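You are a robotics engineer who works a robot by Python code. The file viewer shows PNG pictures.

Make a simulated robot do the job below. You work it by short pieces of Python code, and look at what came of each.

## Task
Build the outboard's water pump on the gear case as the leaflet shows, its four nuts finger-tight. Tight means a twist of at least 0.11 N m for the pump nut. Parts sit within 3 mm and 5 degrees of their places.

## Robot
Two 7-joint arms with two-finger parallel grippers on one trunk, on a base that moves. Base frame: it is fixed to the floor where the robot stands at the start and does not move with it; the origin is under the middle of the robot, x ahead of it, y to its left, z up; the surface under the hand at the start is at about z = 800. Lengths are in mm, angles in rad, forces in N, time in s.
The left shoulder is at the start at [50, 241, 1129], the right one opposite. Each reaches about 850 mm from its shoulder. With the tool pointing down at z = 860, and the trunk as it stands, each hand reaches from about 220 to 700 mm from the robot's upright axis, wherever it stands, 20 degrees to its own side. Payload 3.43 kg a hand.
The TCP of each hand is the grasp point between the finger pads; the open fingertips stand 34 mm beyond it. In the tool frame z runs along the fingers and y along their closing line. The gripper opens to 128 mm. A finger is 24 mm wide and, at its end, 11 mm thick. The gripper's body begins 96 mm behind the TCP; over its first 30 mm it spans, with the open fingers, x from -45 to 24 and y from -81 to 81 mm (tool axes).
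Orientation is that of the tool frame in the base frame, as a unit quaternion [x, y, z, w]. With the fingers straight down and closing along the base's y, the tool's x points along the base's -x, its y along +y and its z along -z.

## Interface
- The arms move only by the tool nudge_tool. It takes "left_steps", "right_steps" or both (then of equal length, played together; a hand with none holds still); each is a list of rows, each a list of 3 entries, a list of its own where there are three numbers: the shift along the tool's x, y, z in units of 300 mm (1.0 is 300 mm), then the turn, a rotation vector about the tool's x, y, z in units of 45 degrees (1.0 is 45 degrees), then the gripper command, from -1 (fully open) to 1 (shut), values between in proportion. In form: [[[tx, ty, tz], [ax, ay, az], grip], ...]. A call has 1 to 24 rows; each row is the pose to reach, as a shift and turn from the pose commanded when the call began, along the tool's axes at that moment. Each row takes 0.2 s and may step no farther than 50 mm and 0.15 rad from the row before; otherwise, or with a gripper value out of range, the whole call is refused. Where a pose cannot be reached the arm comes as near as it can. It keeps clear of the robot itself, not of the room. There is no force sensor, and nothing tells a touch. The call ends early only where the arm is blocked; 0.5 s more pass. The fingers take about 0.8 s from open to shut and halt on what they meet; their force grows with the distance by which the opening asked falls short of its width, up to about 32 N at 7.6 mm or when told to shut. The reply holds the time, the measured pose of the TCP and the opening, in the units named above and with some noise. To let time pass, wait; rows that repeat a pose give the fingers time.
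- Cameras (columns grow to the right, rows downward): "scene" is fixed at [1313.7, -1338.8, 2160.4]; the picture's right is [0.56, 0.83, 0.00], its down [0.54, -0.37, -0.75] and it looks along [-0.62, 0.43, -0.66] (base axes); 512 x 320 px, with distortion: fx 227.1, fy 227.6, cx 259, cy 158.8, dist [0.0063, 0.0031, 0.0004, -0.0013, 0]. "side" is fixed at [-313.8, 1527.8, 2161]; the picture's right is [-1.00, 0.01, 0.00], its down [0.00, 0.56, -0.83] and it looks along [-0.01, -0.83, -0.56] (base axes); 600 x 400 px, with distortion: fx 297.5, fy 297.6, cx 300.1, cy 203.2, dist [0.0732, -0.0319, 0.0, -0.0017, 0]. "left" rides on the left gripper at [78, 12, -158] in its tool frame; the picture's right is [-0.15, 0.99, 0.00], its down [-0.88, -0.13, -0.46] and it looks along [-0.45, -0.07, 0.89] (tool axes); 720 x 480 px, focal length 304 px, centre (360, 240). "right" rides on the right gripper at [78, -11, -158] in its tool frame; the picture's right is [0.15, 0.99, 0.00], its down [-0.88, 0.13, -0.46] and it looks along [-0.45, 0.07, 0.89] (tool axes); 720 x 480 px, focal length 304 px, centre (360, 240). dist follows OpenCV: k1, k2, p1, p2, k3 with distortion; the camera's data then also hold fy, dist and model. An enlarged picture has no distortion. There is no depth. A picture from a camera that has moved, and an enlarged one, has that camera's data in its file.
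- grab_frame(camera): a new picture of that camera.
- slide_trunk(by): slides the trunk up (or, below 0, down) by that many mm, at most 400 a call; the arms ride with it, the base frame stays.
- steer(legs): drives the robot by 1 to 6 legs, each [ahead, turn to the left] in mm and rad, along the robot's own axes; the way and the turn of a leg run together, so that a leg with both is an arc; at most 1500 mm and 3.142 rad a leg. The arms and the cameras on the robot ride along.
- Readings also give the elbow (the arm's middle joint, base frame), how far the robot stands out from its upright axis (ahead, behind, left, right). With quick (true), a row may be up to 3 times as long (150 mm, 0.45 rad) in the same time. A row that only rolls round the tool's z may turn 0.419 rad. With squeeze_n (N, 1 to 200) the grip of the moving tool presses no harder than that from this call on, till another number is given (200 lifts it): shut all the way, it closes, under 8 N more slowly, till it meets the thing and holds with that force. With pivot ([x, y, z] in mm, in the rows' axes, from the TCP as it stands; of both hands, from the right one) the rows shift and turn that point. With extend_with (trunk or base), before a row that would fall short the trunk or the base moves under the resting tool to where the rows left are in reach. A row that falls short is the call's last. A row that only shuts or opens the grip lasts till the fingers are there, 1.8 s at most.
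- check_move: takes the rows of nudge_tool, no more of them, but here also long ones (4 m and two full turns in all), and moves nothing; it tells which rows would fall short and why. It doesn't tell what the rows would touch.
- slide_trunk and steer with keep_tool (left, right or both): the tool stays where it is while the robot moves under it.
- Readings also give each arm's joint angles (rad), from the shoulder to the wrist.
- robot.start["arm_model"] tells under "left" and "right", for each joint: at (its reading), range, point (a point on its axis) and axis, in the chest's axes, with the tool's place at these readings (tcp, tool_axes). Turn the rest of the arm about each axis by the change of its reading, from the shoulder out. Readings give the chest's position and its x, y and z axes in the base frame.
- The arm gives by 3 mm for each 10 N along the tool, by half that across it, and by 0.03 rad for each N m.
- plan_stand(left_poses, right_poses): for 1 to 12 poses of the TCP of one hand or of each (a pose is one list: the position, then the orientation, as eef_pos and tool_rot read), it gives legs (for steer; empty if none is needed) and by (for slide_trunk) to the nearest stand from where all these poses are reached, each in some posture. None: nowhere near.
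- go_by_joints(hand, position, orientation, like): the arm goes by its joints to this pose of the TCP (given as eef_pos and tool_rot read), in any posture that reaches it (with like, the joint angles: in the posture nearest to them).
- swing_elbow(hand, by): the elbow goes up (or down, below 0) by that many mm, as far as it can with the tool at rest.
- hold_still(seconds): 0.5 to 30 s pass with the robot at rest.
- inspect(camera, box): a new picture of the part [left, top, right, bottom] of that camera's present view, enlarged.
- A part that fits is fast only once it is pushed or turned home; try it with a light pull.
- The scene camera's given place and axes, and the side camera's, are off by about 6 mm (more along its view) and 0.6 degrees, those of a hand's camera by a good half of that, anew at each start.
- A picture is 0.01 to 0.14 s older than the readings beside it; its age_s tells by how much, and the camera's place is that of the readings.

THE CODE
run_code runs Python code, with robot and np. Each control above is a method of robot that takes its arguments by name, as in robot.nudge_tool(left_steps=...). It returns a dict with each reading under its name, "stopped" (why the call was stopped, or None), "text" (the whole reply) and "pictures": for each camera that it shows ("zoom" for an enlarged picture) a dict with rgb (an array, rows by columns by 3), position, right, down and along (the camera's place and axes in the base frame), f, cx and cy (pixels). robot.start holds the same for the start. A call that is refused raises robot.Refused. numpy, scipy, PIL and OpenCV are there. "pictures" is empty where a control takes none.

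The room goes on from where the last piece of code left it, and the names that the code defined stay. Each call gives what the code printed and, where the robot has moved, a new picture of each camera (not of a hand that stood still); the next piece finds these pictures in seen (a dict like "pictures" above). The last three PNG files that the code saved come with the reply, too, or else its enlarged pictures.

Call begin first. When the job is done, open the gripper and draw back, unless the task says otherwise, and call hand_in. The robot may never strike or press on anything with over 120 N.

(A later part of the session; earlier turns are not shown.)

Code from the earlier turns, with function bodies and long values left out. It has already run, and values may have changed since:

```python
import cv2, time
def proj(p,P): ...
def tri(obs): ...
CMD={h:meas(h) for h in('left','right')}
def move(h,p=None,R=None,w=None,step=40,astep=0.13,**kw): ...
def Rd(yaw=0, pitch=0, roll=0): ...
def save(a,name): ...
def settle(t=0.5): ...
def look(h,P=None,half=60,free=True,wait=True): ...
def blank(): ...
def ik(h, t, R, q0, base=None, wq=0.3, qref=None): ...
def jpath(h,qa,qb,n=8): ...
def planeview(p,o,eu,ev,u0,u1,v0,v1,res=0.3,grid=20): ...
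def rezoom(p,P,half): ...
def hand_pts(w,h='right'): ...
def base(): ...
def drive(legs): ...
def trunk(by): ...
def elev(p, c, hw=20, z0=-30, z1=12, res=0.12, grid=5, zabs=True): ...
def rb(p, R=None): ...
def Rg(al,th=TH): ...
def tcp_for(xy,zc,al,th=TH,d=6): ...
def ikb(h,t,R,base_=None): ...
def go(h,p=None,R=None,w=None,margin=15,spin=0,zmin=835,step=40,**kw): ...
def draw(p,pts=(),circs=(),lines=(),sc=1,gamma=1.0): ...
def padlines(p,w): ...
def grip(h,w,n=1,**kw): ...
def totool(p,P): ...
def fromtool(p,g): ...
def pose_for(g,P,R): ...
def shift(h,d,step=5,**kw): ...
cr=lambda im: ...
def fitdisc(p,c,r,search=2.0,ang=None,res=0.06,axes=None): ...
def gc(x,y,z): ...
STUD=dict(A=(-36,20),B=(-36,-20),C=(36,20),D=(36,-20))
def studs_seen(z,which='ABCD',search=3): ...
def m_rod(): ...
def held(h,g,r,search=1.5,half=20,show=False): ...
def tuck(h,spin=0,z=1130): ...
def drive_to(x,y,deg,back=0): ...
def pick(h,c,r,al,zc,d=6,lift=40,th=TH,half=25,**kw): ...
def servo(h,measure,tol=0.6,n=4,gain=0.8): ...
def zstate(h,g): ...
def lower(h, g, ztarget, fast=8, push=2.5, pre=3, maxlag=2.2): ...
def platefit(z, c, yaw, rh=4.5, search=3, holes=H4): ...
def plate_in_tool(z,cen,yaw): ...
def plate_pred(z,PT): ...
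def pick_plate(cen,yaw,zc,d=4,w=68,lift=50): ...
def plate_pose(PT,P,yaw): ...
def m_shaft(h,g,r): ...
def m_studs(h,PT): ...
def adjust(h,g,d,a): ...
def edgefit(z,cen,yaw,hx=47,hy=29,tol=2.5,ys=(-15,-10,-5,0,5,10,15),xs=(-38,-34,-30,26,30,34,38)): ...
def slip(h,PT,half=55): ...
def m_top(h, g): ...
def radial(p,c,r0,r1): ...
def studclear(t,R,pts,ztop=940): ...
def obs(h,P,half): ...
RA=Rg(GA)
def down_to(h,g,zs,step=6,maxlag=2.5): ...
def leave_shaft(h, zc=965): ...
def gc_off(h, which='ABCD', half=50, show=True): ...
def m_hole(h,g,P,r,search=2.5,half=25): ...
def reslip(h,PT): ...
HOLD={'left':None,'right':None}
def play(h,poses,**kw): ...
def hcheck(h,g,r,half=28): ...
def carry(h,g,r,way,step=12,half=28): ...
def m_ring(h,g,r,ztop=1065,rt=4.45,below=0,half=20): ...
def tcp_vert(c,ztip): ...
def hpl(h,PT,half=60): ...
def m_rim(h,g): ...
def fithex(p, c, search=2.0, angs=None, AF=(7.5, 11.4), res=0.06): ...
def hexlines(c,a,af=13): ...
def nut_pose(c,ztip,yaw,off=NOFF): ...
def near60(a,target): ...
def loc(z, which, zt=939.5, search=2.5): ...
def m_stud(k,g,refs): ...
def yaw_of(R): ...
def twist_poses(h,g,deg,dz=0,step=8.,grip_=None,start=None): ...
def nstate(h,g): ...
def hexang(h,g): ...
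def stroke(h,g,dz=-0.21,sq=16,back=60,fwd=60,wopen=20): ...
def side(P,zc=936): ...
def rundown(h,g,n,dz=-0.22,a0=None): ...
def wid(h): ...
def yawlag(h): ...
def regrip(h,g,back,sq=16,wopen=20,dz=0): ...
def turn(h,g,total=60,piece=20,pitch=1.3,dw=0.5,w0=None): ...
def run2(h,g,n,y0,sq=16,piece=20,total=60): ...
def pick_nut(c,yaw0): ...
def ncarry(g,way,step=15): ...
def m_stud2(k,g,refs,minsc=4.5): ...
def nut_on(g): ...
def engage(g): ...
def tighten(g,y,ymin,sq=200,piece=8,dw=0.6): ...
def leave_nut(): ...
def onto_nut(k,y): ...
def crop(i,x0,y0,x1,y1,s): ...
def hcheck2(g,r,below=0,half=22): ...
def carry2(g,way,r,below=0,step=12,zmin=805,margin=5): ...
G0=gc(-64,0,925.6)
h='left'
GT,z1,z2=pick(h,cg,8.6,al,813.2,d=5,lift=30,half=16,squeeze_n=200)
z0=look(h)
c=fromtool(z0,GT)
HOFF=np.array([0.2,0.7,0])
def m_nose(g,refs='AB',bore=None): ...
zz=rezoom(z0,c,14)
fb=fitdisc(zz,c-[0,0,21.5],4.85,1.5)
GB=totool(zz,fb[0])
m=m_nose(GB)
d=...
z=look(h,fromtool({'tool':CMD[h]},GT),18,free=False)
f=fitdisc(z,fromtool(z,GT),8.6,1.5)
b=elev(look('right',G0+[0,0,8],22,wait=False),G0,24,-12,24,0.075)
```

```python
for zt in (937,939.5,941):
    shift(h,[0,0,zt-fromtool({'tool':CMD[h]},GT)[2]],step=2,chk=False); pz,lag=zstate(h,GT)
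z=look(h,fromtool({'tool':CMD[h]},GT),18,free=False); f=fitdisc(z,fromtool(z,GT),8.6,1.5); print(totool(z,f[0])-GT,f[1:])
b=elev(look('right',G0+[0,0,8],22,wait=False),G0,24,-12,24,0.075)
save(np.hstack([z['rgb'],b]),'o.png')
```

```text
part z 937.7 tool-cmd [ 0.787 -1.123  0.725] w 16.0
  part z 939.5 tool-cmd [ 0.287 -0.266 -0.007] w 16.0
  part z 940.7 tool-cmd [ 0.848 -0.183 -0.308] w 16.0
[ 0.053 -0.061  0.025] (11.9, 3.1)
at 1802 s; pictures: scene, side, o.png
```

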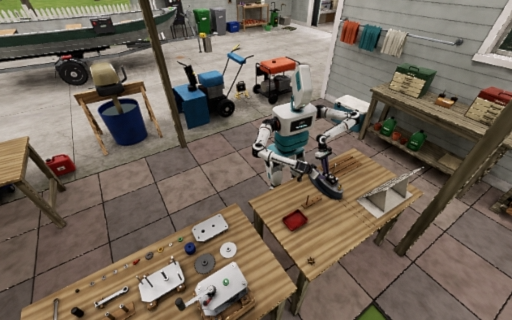

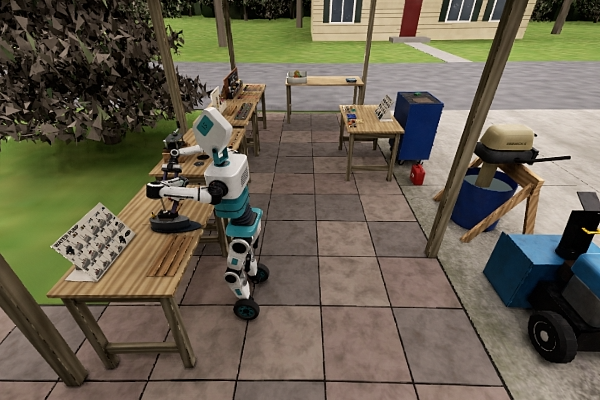

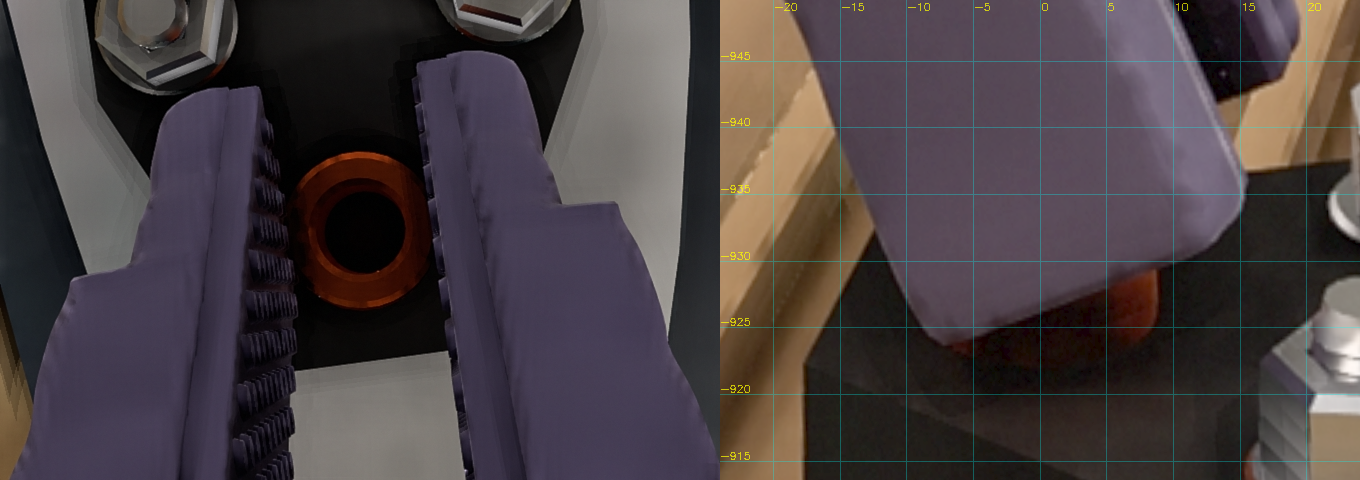

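```python
shift(h,[0,0,18],step=4); go(h,*pose_for(GT,G0+[-55,0,36],RA),step=10,margin=5); settle()
Gh=G0+[-0.3,0.4,0]
acc=[];
for i in range(8):
    z=look(h,Gh-[0,0,3],13,wait=False); acc.append(z['rgb'].astype(np.float32))
zz=dict(z); A=np.mean(acc,0); zz['rgb']=np.clip(A*6,0,255).astype(np.uint8)
f=fitdisc(z,Gh,8.87,2); print(f,z['position'],A[200:280,320:400].mean())
a=planeview(zz,f[0],np.array([0,-1.,0]),np.array([-1.,0,0]),-12,12,-12,12,0.04,5)
save(np.hstack([a,cv2.resize(zz['rgb'],(900,600))]),'o.png')
```

```text
(array([ 555.292, -193.758,  925.6  ]), 17.7, 7.7) [ 497.662 -201.243 1161.651] 10.792135
at 1805 s; pictures: scene, left, side, o.png
```

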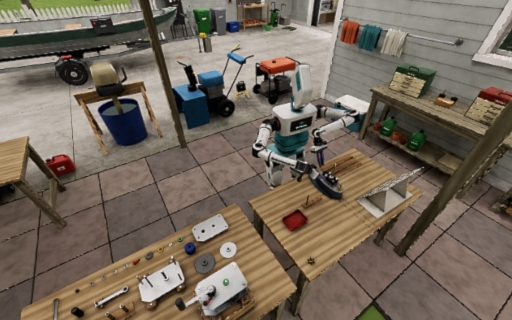

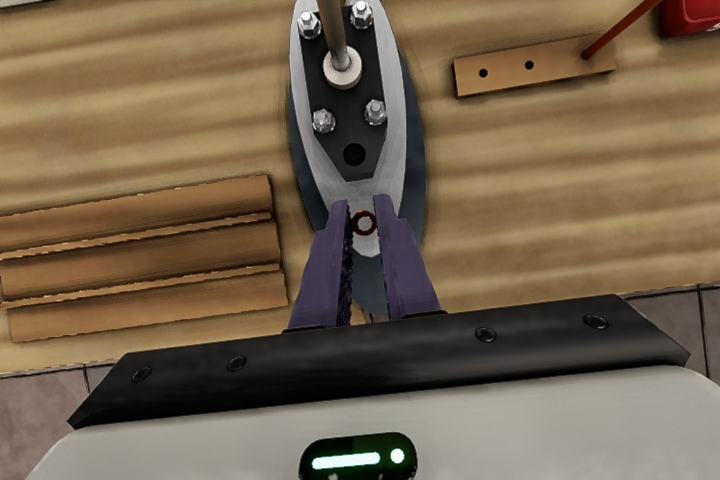

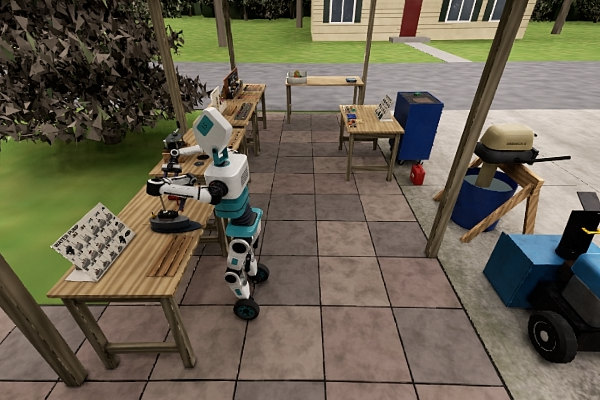

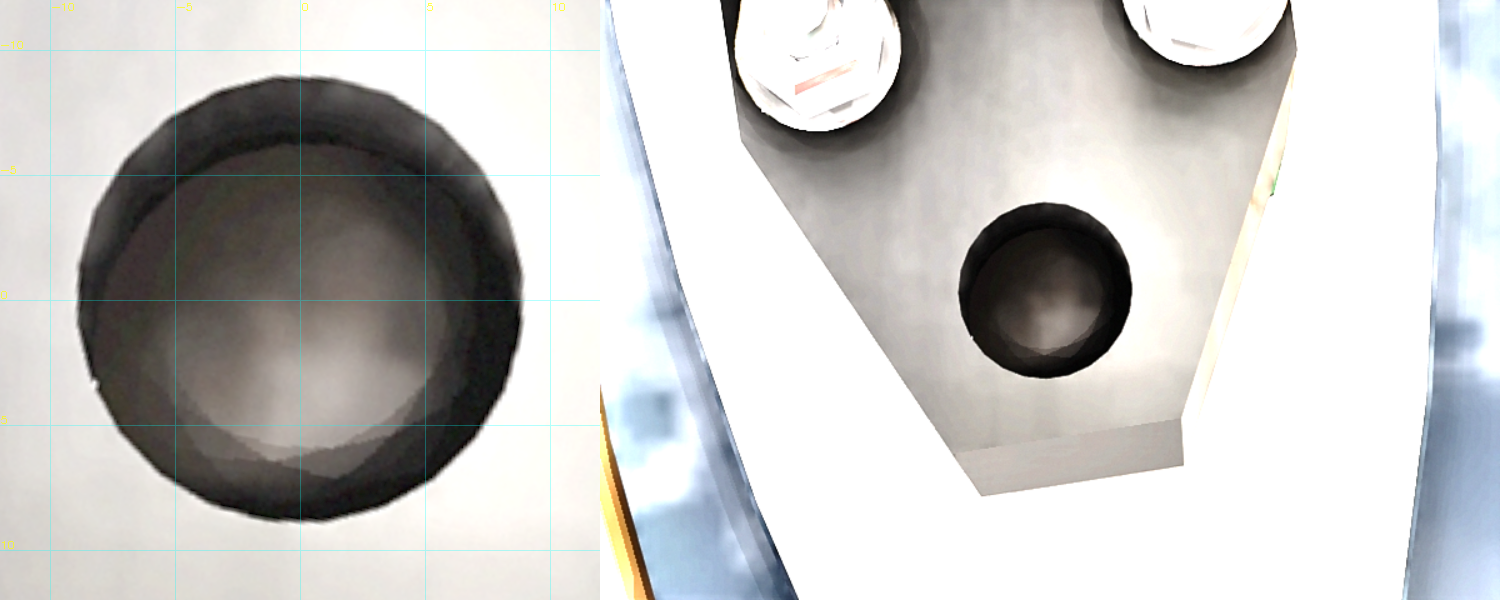

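```python
z=hcheck2(GT,8.6)
go(h,*pose_for(GT,G0+[-0.2,0.2,30],RA),step=10,margin=5); shift(h,[0,0,-4.5],step=2)
z=servo(h,m_nose(GB),tol=0.6,n=3)
down_to(h,GT,[948,946,943,940.5],step=1.5,maxlag=3.0)
for zt in (938.5,936.5,934.5):
    shift(h,[0,0,zt-fromtool({'tool':CMD[h]},GT)[2]],step=1.5,chk=False); pz,lag=zstate(h,GT)
b=elev(look('right',G0+[0,0,8],22,wait=False),G0,24,-12,24,0.075)
save(np.hstack([look(h,G0+[0,0,12],22,free=False)['rgb'],b]),'o.png')
```

```text
grip [0.06 0.   0.  ] (13.7, 3.5) 16.0
  part [ 554.036 -195.473  929.246] hole [ 555.072 -193.308  925.6  ] spread 0.09 [7.6, 8.8]
  off [ 1.037  2.165 -3.646]
  part [ 554.787 -194.005  929.448] hole [ 554.652 -193.578  925.6  ] spread 0.06 [7.4, 9.0]
  off [-0.135  0.427 -3.848]
  part z 948.6 tool-cmd [-1.218 -0.622  0.637] w 16.0
  part z 945.4 tool-cmd [-0.759 -0.942 -0.555] w 16.0
  part z 942.9 tool-cmd [-0.815 -0.053 -0.102] w 16.0
  part z 941.4 tool-cmd [ 0.099 -0.073  0.891] w 16.0
  part z 939.0 tool-cmd [0.047 0.383 0.534] w 16.0
  part z 938.8 tool-cmd [0.398 0.241 2.244] w 16.0
  part z 938.5 tool-cmd [-0.086  0.134  3.988] w 16.0
at 1819 s; pictures: scene, left, side, o.png
```

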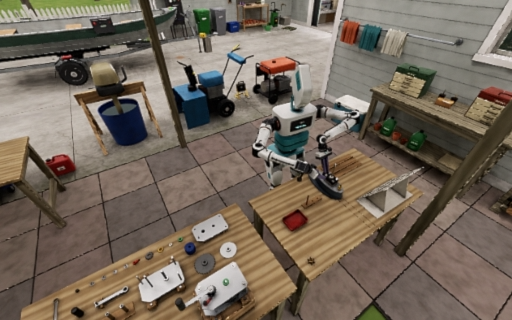

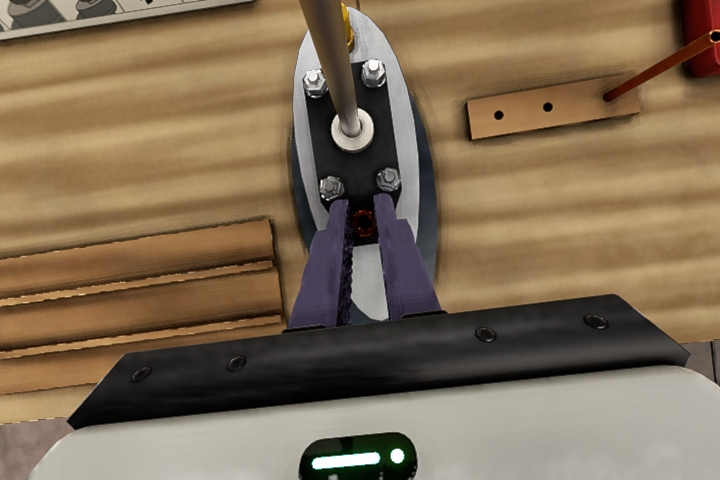

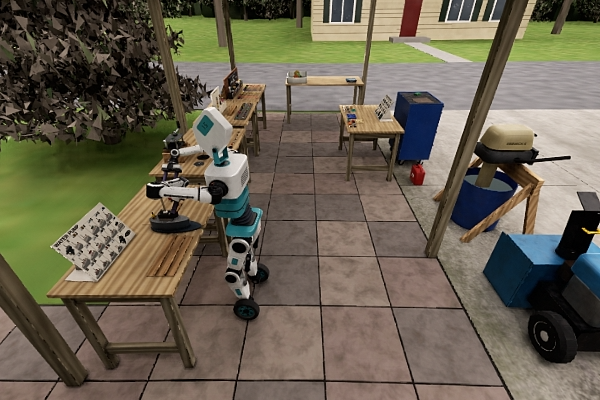

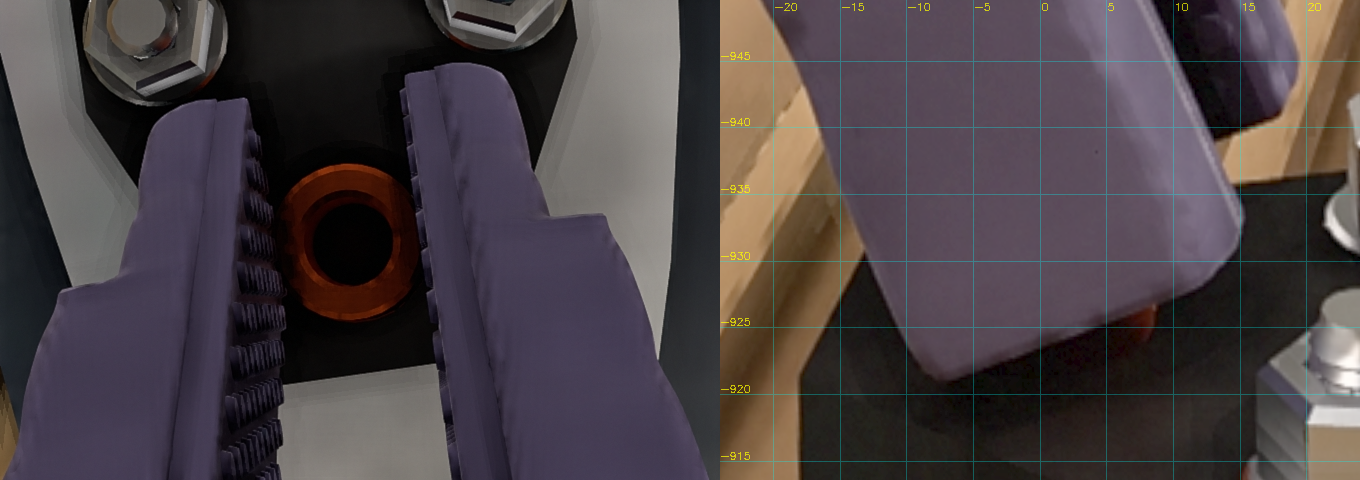

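```python
shift(h,[0,0,3.7],step=2,chk=False); HOLD[h]=None; grip(h,25,n=3); settle(); shift(h,[0,0,25],step=6); shift(h,[-20,0,5],step=10)
GG=G0+[-0.3,0.4,12.5]
z=look(h,GG,22); f=fitdisc(z,GG,8.6,2); print(f); zr=look('right',G0+[0,0,8],22,wait=False)
save(np.hstack([z['rgb'],elev(zr,G0,24,-12,24,0.075)]),'o.png')
```

```text
(array([ 554.932, -193.218,  938.1  ]), 19.1, 4.6)
at 1824 s; pictures: scene, left, side, o.png
```

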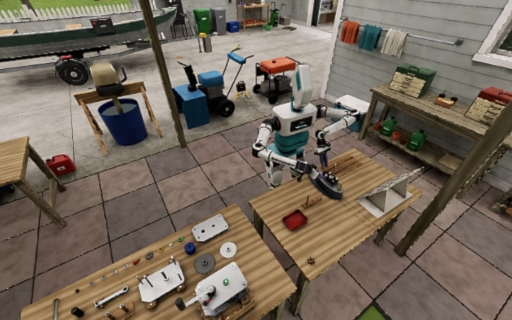

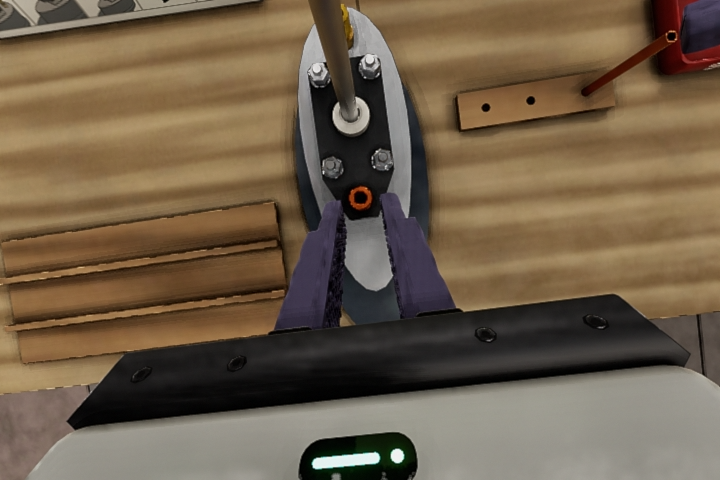

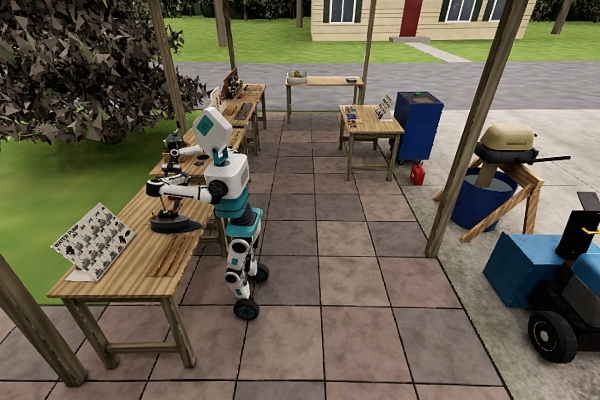

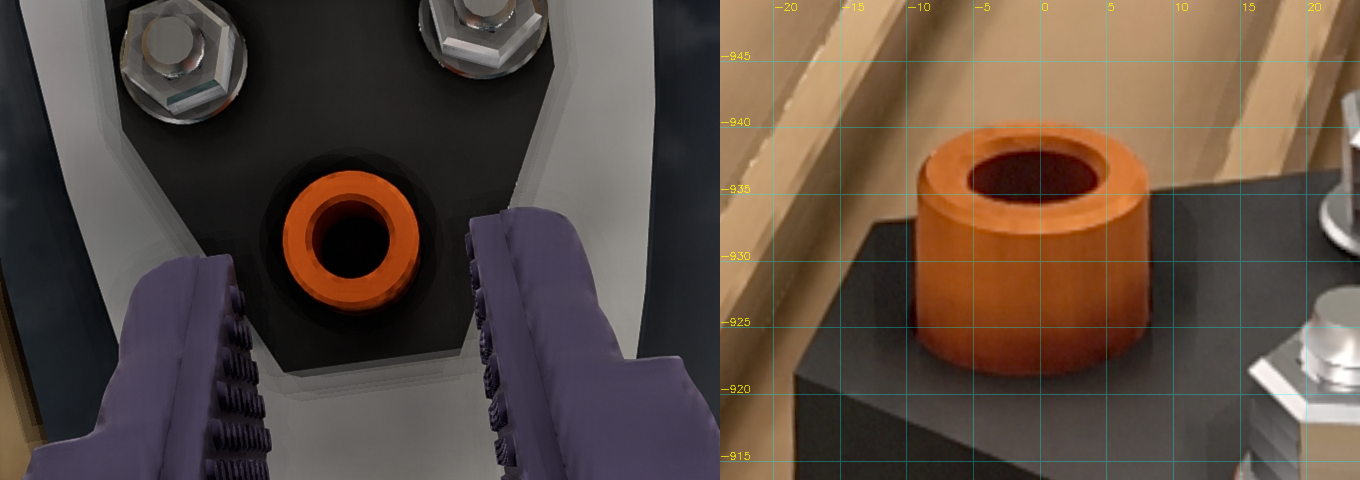

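```python
go('left',[530,-120,1030],Rg(10,15),margin=10); go('left',[545,-20,1060],Rd(-120,25)); go('left',[545,-20,1060],Rd(-85,50),w=128)
h='right'
ct=np.array([644.5,-452,908.])
go(h,[600,-440,1060],Rd(130,20),w=40); go(h,[560,-450,960],Rg(0,35)); za=look(h,[ct[0],ct[1],860],62)
go(h,[645,-390,1010],Rg(-90,15)); go(h,[645,-370,975],Rg(-90,30)); zb=look(h,[ct[0],ct[1],860],62)
save(np.hstack([elev(za,ct,20,-110,12,0.15),elev(zb,ct,20,-110,12,0.15),np.pad(za['rgb'],((0,334),(0,0),(0,0)))]),'o.png'); print(za['position'],zb['position'])
```

```text
[ 534.728 -436.135 1137.556] [ 658.097 -357.146 1154.734]
at 1839 s; pictures: scene, right, left, side, o.png
```

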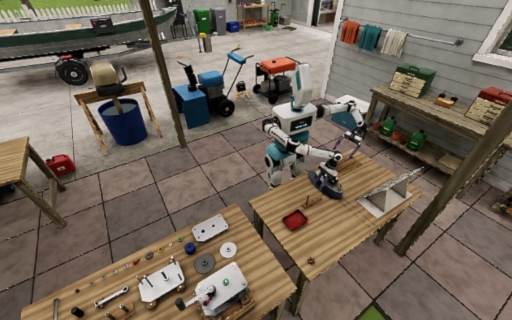

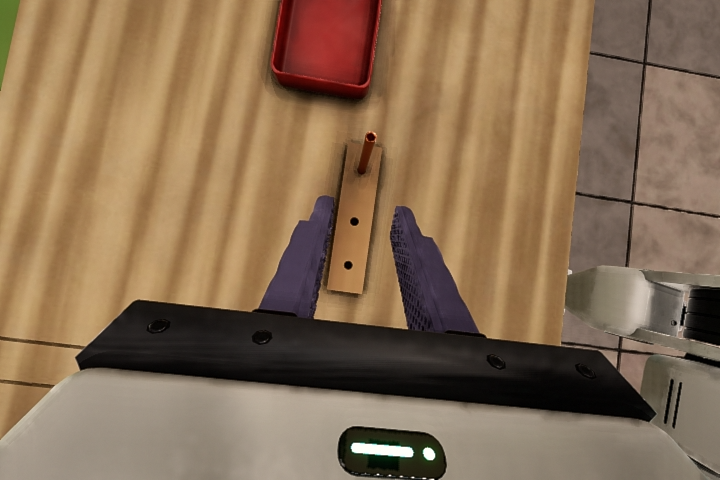

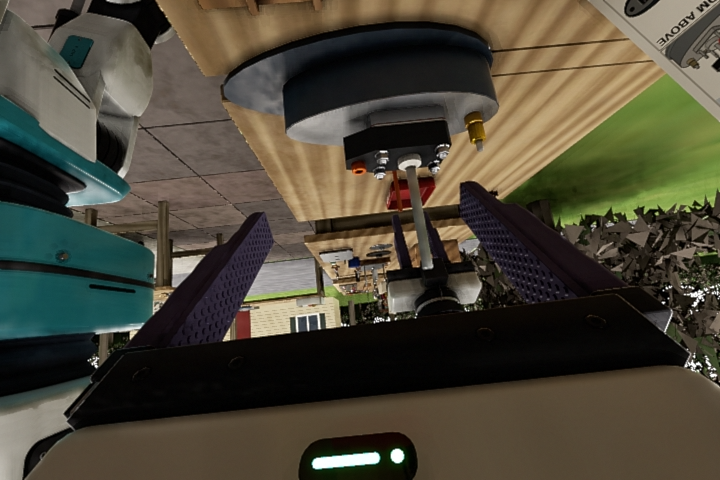

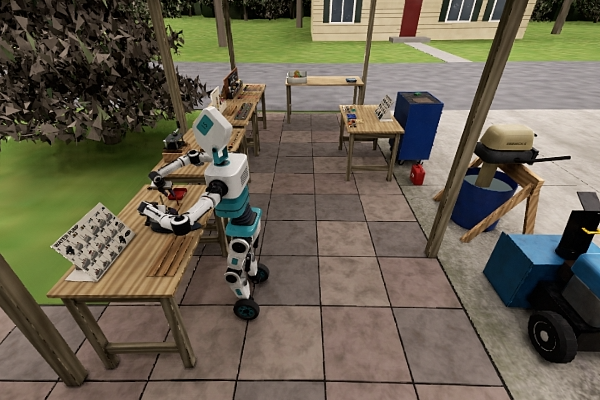

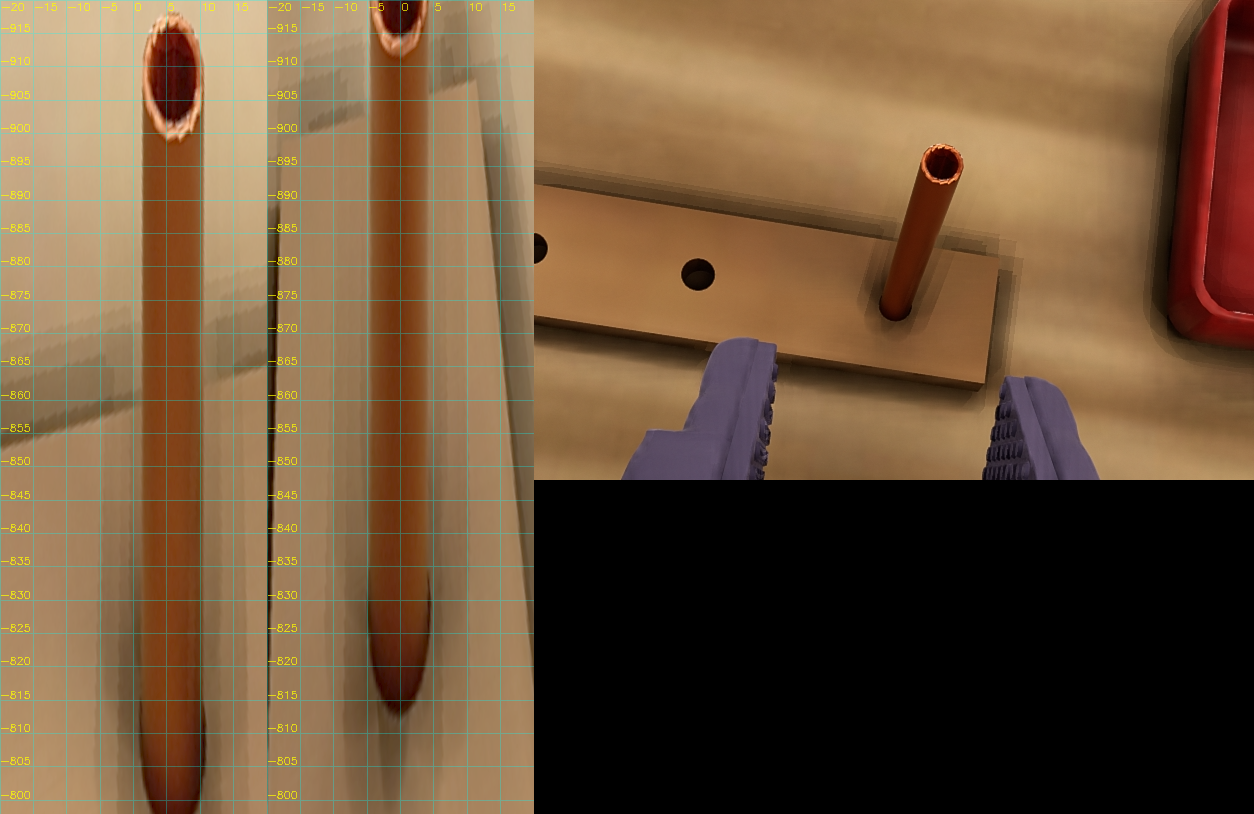

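```python
ct=np.array([644.3,-457.8,908.]); fa=fitdisc(za,ct,4.0,2.5); fb=fitdisc(zb,ct,4.0,2.5); print(fa,fb)
X,res=tri([(za,*proj(za,fa[0])),(zb,*proj(zb,fb[0]))]); print(X,res)
for al_ in (0,15,30): print(al_,ikb(h,*tcp_for(X,850,al_,12,5)),ikb(h,*tcp_for(G0,990,al_,12,5)),ikb(h,*tcp_for(G0,962,al_,12,5)))
go(h,[645,-430,1010],Rg(-40,15)); go(h,*tcp_for(X,925,0,12,5),w=30); z=look(h,X,14); f=fitdisc(z,X,4.0,2); print(f,radial(z,f[0],2,6))
save(z['rgb'],'o.png')
```

```text
(array([ 643.52, -457.86,  908.  ]), 11.0, 4.6) (array([ 644.12, -457.5 ,  908.  ]), 12.1, 5.3)
[ 644.057 -457.965  906.863] [0.0, 0.0]
0 [array([ 1.51,  0.63, -1.81,  1.49,  1.39, -1.15, -2.33])] [array([ 1.79,  0.07, -1.68,  1.6 ,  1.58, -1.44, -1.73])] [array([ 1.73,  0.07, -1.7 ,  1.6 ,  1.52, -1.41, -1.71])]
15 [array([ 1.51,  0.65, -1.8 ,  1.48,  1.44, -1.12, -2.64])] [array([ 1.77,  0.11, -1.66,  1.62,  1.58, -1.4 , -2.  ])] [array([ 1.72,  0.11, -1.69,  1.63,  1.52, -1.37, -1.98])]
30 [array([ 1.5 ,  0.66, -1.78,  1.45,  1.5 , -1.11, -2.96])] [array([ 1.75,  0.15, -1.65,  1.63,  1.59, -1.37, -2.28])] [array([ 1.7 ,  0.14, -1.68,  1.64,  1.53, -1.34, -2.27])]
(array([ 643.877, -457.905,  906.863]), 11.4, 4.2) [(2.15, 5), (2.3, 4), (2.55, 5), (2.7, 5), (3.3, 31), (3.4, 30), (4.1, 96), (4.65, 25), (4.75, 20), (5.0, 15)]
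at 1843 s; pictures: scene, right, side, o.png
```

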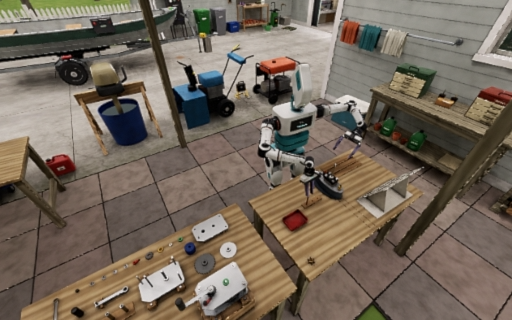

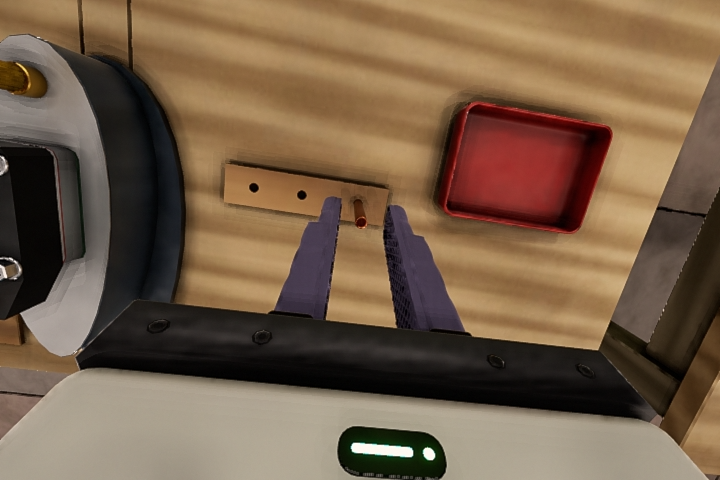

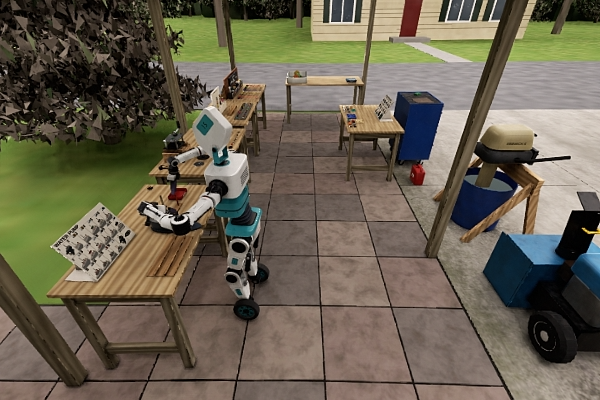

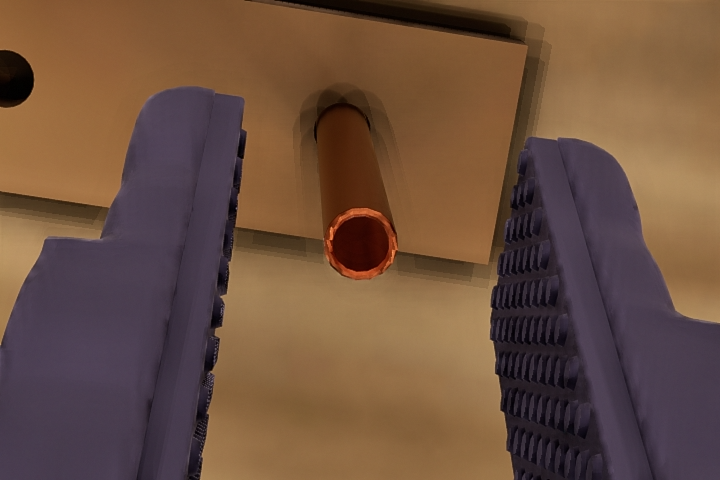

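```python
X=np.array([643.95,-457.9,907.])
move(h,*tcp_for(X,852,0,12,5),step=10)
for i in range(3):
    z=look(h,X,12); f=fitdisc(z,X,4.1,2); g=totool(z,f[0]); print(f,g)
    if abs(g[1])<0.45: break
    shift(h,CMD[h][1].apply([0,0.7*g[1],0]),chk=False)
grip(h,0,squeeze_n=200); z1=look(h,X,14,free=False); f=fitdisc(z1,X,4.1,2); GT=totool(z1,f[0]); print('gripped',wid(h),f,GT)
HOLD[h]=wid(h)
for dz in (4,8,20):
    shift(h,[0,0,dz],step=3); zstate(h,GT)
z2=look(h,fromtool({'tool':CMD[h]},GT),20); f=fitdisc(z2,fromtool(z2,GT),4.1,1.5); print('lifted',totool(z2,f[0])-GT,f[1:])
zl=look('left',fromtool(z2,GT)-[0,0,55],70,wait=False)
save(np.hstack([z1['rgb'],z2['rgb']]),'o.png')
```

```text
(array([ 644.25, -457.06,  907.  ]), 11.4, 3.9) [  3.928  -1.104 -18.399]
(array([ 642.27, -458.08,  907.  ]), 11.5, 4.7) [  2.693   0.369 -18.811]
gripped 8.2 (array([ 642.87, -458.32,  907.  ]), 11.3, 4.1) [  3.491   0.322 -18.718]
  part z 911.0 tool-cmd [ 0.601 -0.009  0.005] w 8.2
  part z 918.6 tool-cmd [ 0.608  1.139 -0.396] w 8.2
  part z 938.4 tool-cmd [ 0.662  0.255 -0.567] w 8.2
lifted [0. 0. 0.] (10.1, 2.5)
at 1853 s; pictures: scene, right, side, o.png
```

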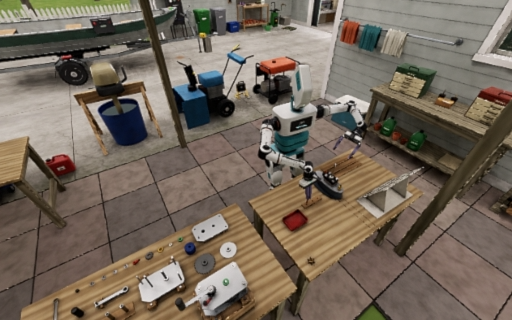

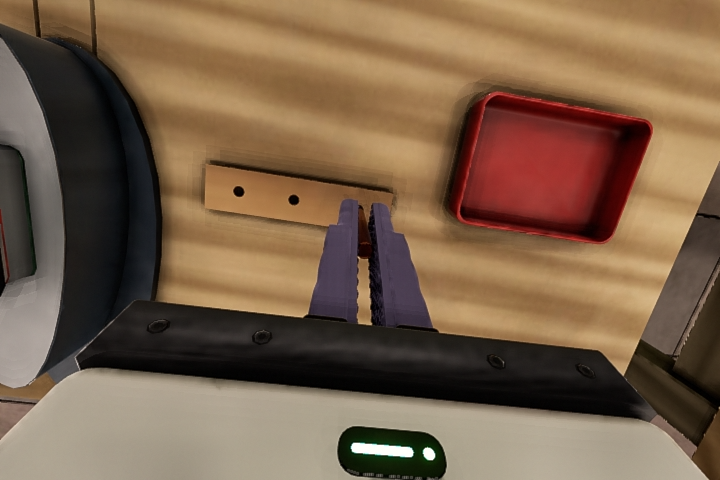

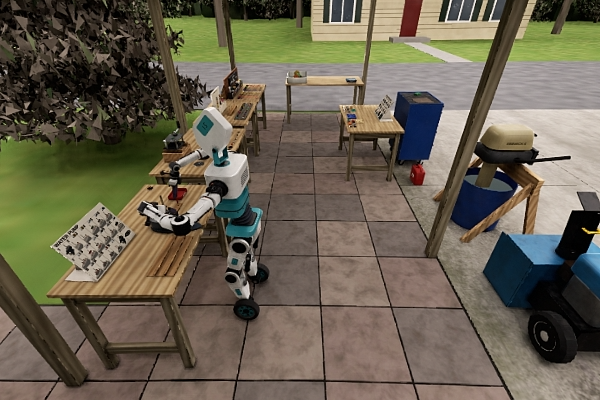

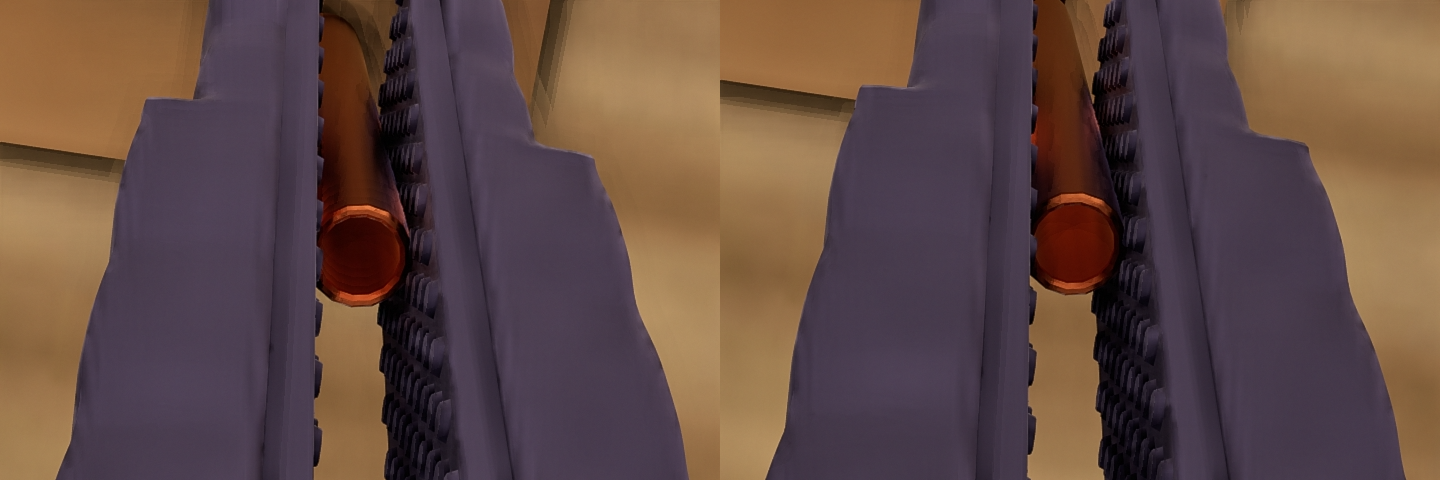

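```python
R12=Rg(0,12)
z=carry2(GT,[((635,-440,1010),R12),((580,-330,1075),R12),((GG[0],GG[1],1075),R12),((GG[0],GG[1],1056),R12)],4.1)
c=fromtool(z,GT); print(c)
zl=look('left',GG+[0,0,28],40,wait=False)
a=elev(zl,GG,20,-15,60,0.12)
zz=look(h,GG,16,wait=False)
save(np.hstack([a,np.pad(zz['rgb'],((0,a.shape[0]-480),(0,0),(0,0)))]),'o.png'); print(zl['position'])
```

```text
grip [-1.26  0.18  0.  ] (10.6, 2.5) 8.2
Traceback (most recent call last):
  File "code191", line 2, in <module>
    z=carry2(GT,[((635,-440,1010),R12),((580,-330,1075),R12),((GG[0],GG[1],1075),R12),((GG[0],GG[1],1056),R12)],4.1)
  File "code170", line 6, in carry2
    go(h,p,R,step=min(step,max(0.05,d)/max(1,ang/0.06)),zmin=zmin,margin=margin); z=hcheck2(g,r,below)
                                                                                    ~~~~~~~^^^^^^^^^^^
  File "code170", line 2, in hcheck2
    z=look(h,fromtool({'tool':CMD[h]},g),half); c0=fromtool(z,g)-[0,0,below]; c=fitdisc(z,c0,r,1.5); print('  grip',c[0]-c0,c[1:],wid(h)); assert np.linalg.norm(c[0]-c0)<0.9 and c[1]>4; return z
                                                                                                                                                  ^^^^^^^^^^^^^^^^^^^^^^^^^^^^^^^^^^^^^^
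AssertionError
at 1855 s; pictures: scene, right, side, 4035_zoom.png
```

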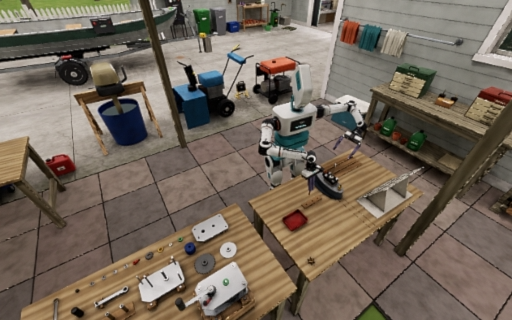

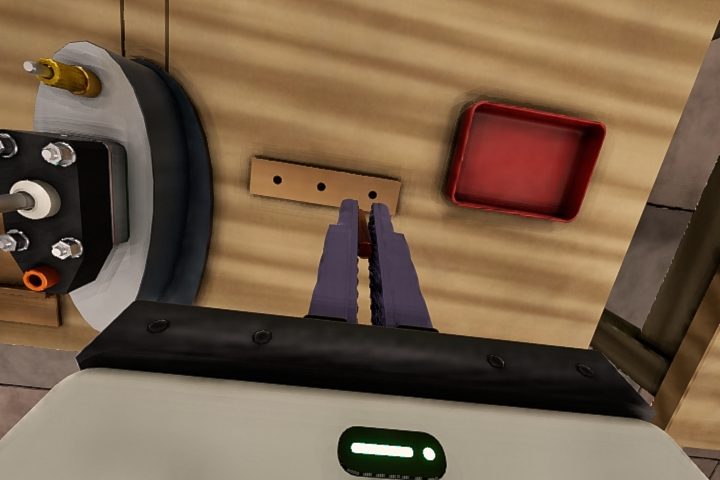

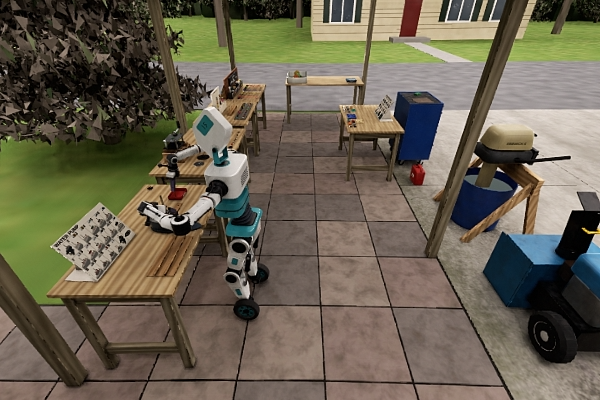

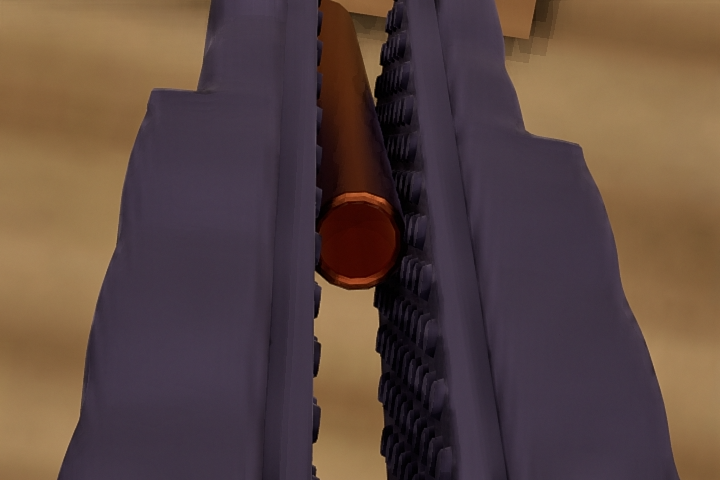

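```python
z3=look(h,fromtool({'tool':CMD[h]},GT),20); A=[]
for zz in (z1,z2,z3):
    c=fromtool(zz,GT); print([ (np.round(fitdisc(zz,c,r,1.5)[0]-c,2)[:2],fitdisc(zz,c,r,1.5)[1]) for r in (3.35,4.1,4.5)])
    A.append(planeview(zz,c,np.array([0,-1.,0]),np.array([-1.,0,0]),-8,8,-8,8,0.04,5))
save(np.hstack(A),'o.png')
```

```text
[(array([-0.78, -0.12]), 7.5), (array([0., 0.]), 11.3), (array([-0.6 ,  0.54]), 8.9)]
[(array([0., 0.]), 7.6), (array([0., 0.]), 10.1), (array([-0.36,  0.  ]), 8.9)]
[(array([0.  , 0.12]), 7.3), (array([0., 0.]), 10.3), (array([-0.36, -0.06]), 8.8)]
at 1856 s; pictures: scene, side, o.png
```

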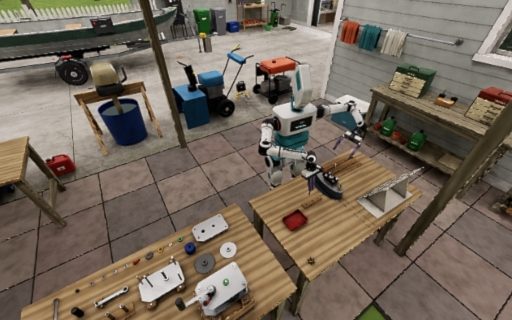

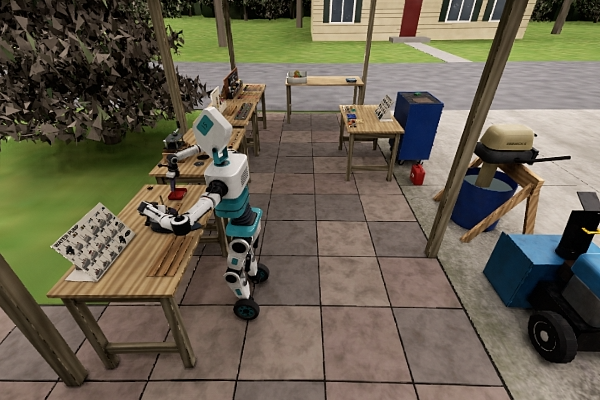

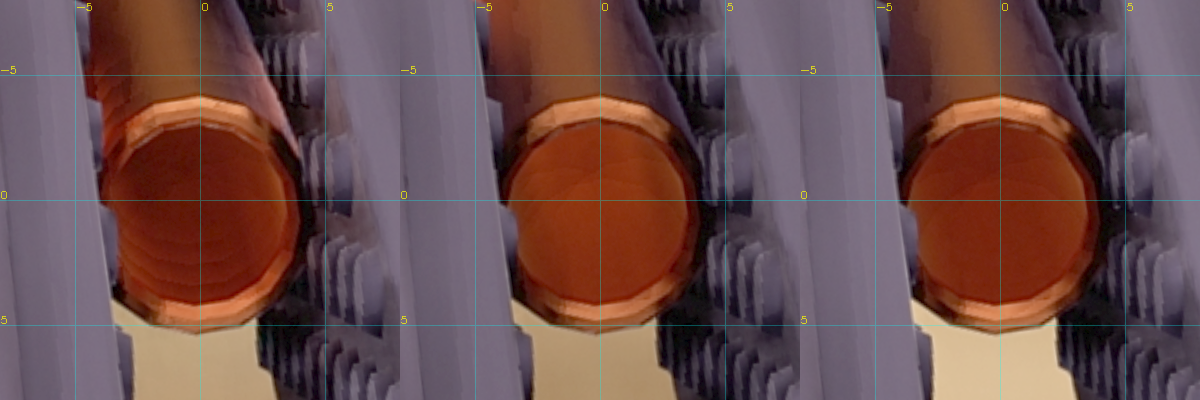

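```python
GT=totool(z3,fromtool(z3,GT)+[-0.55,0.05,0])
z=carry2(GT,[((580,-330,1075),R12),((GG[0],GG[1],1075),R12),((GG[0],GG[1],1056),R12)],4.65)
c=fromtool(z,GT); print(c)
zl=look('left',GG+[0,0,28],40,wait=False)
a=elev(zl,GG,20,-15,60,0.12)
zz=look(h,GG,16,wait=False)
save(np.hstack([a,np.pad(zz['rgb'],((0,a.shape[0]-480),(0,0),(0,0)))]),'o.png'); print(zl['position'])
```

```text
grip [-0.06  0.06  0.  ] (11.2, 2.6) 8.2
  grip [-0.06  0.06  0.  ] (10.6, 2.4) 8.2
  grip [-0.06  0.06  0.  ] (11.2, 2.6) 8.2
[ 555.313 -193.421 1056.052]
[ 537.05   149.073 1100.818]
at 1864 s; pictures: scene, right, side, o.png
```

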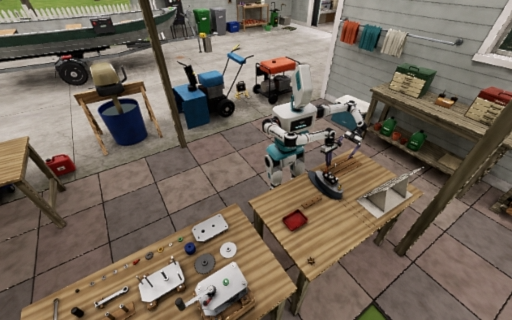

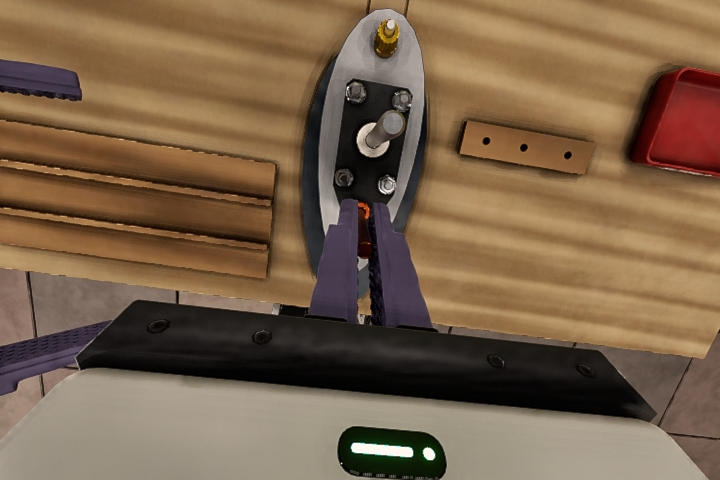

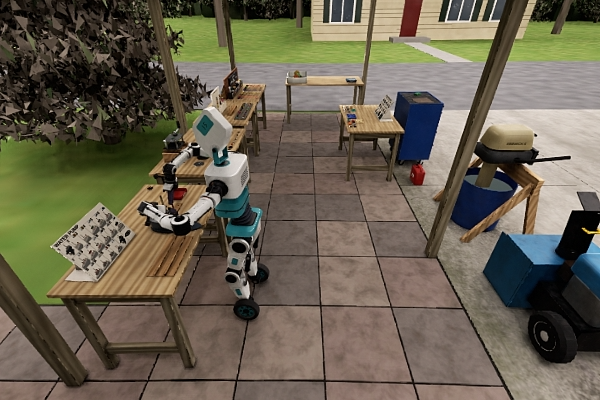

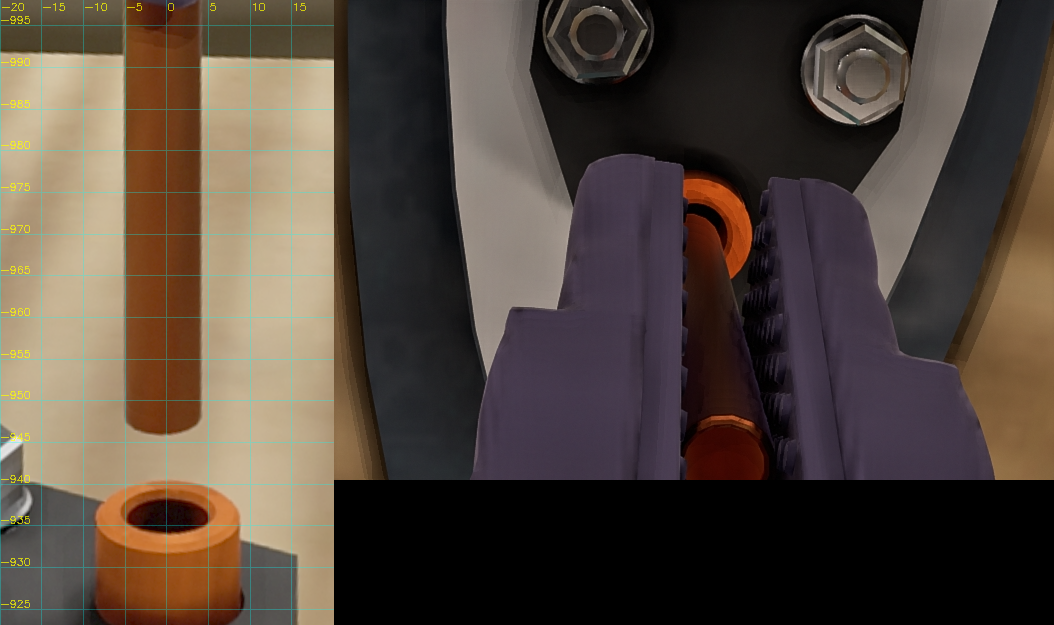

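```python
z=look(h); GBt=totool(z,fromtool(z,GT)-[0,0,107])
shift(h,[-0.55,0,-8],step=4)
def tubeview():
    z0=look(h); cb=fromtool(z0,GBt); zz=rezoom(z0,GG,12)
    fg=fitdisc(zz,GG-[0,0,1.0],8.6,2.0,ang=np.arange(-120,10,3)); fi=fitdisc(zz,GG-[0,0,0.3],5.7,2.0,ang=np.arange(-100,10,3))
    ft=fitdisc(zz,cb+[0,0,0.8],4.55,1.5,ang=np.arange(-85,5,3)); print('model end',cb,'end fit',ft,'\ngrommet',fg,'\nchamfer',fi)
    v=dict(zz); v['rgb']=zz['rgb'].copy()
    for C,r,col in ((cb+[0,0,0.8],4.55,(0,255,0)),(fg[0],8.6,(0,255,255)),(np.array([fg[0][0],fg[0][1],GG[2]-1.1]),4.85,(0,255,255))):
        for a in np.radians(np.arange(0,360,8)):
            u=proj(zz,C+r*np.array([np.cos(a),np.sin(a),0])); cv2.circle(v['rgb'],(int(u[0]),int(u[1])),1,col,-1)
    zl=look('left',GG+[0,0,4],18,wait=False)
    return np.hstack([cv2.resize(v['rgb'][90:390,210:510],(600,600)),elev(zl,GG,12,-10,14,0.04)]),fg[0]-cb
im,d=tubeview(); print(d); save(im,'o.png')
```

```text
model end [ 553.147 -194.457  940.895] end fit (array([ 554.047, -193.857,  941.695]), 16.3, 4.7) 
grommet (array([ 554.512, -193.758,  937.1  ]), 19.6, 3.9) 
chamfer (array([ 554.512, -193.698,  937.8  ]), 15.1, 3.4)
[ 1.365  0.699 -3.795]
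at 1866 s; pictures: scene, right, side, o.png
```

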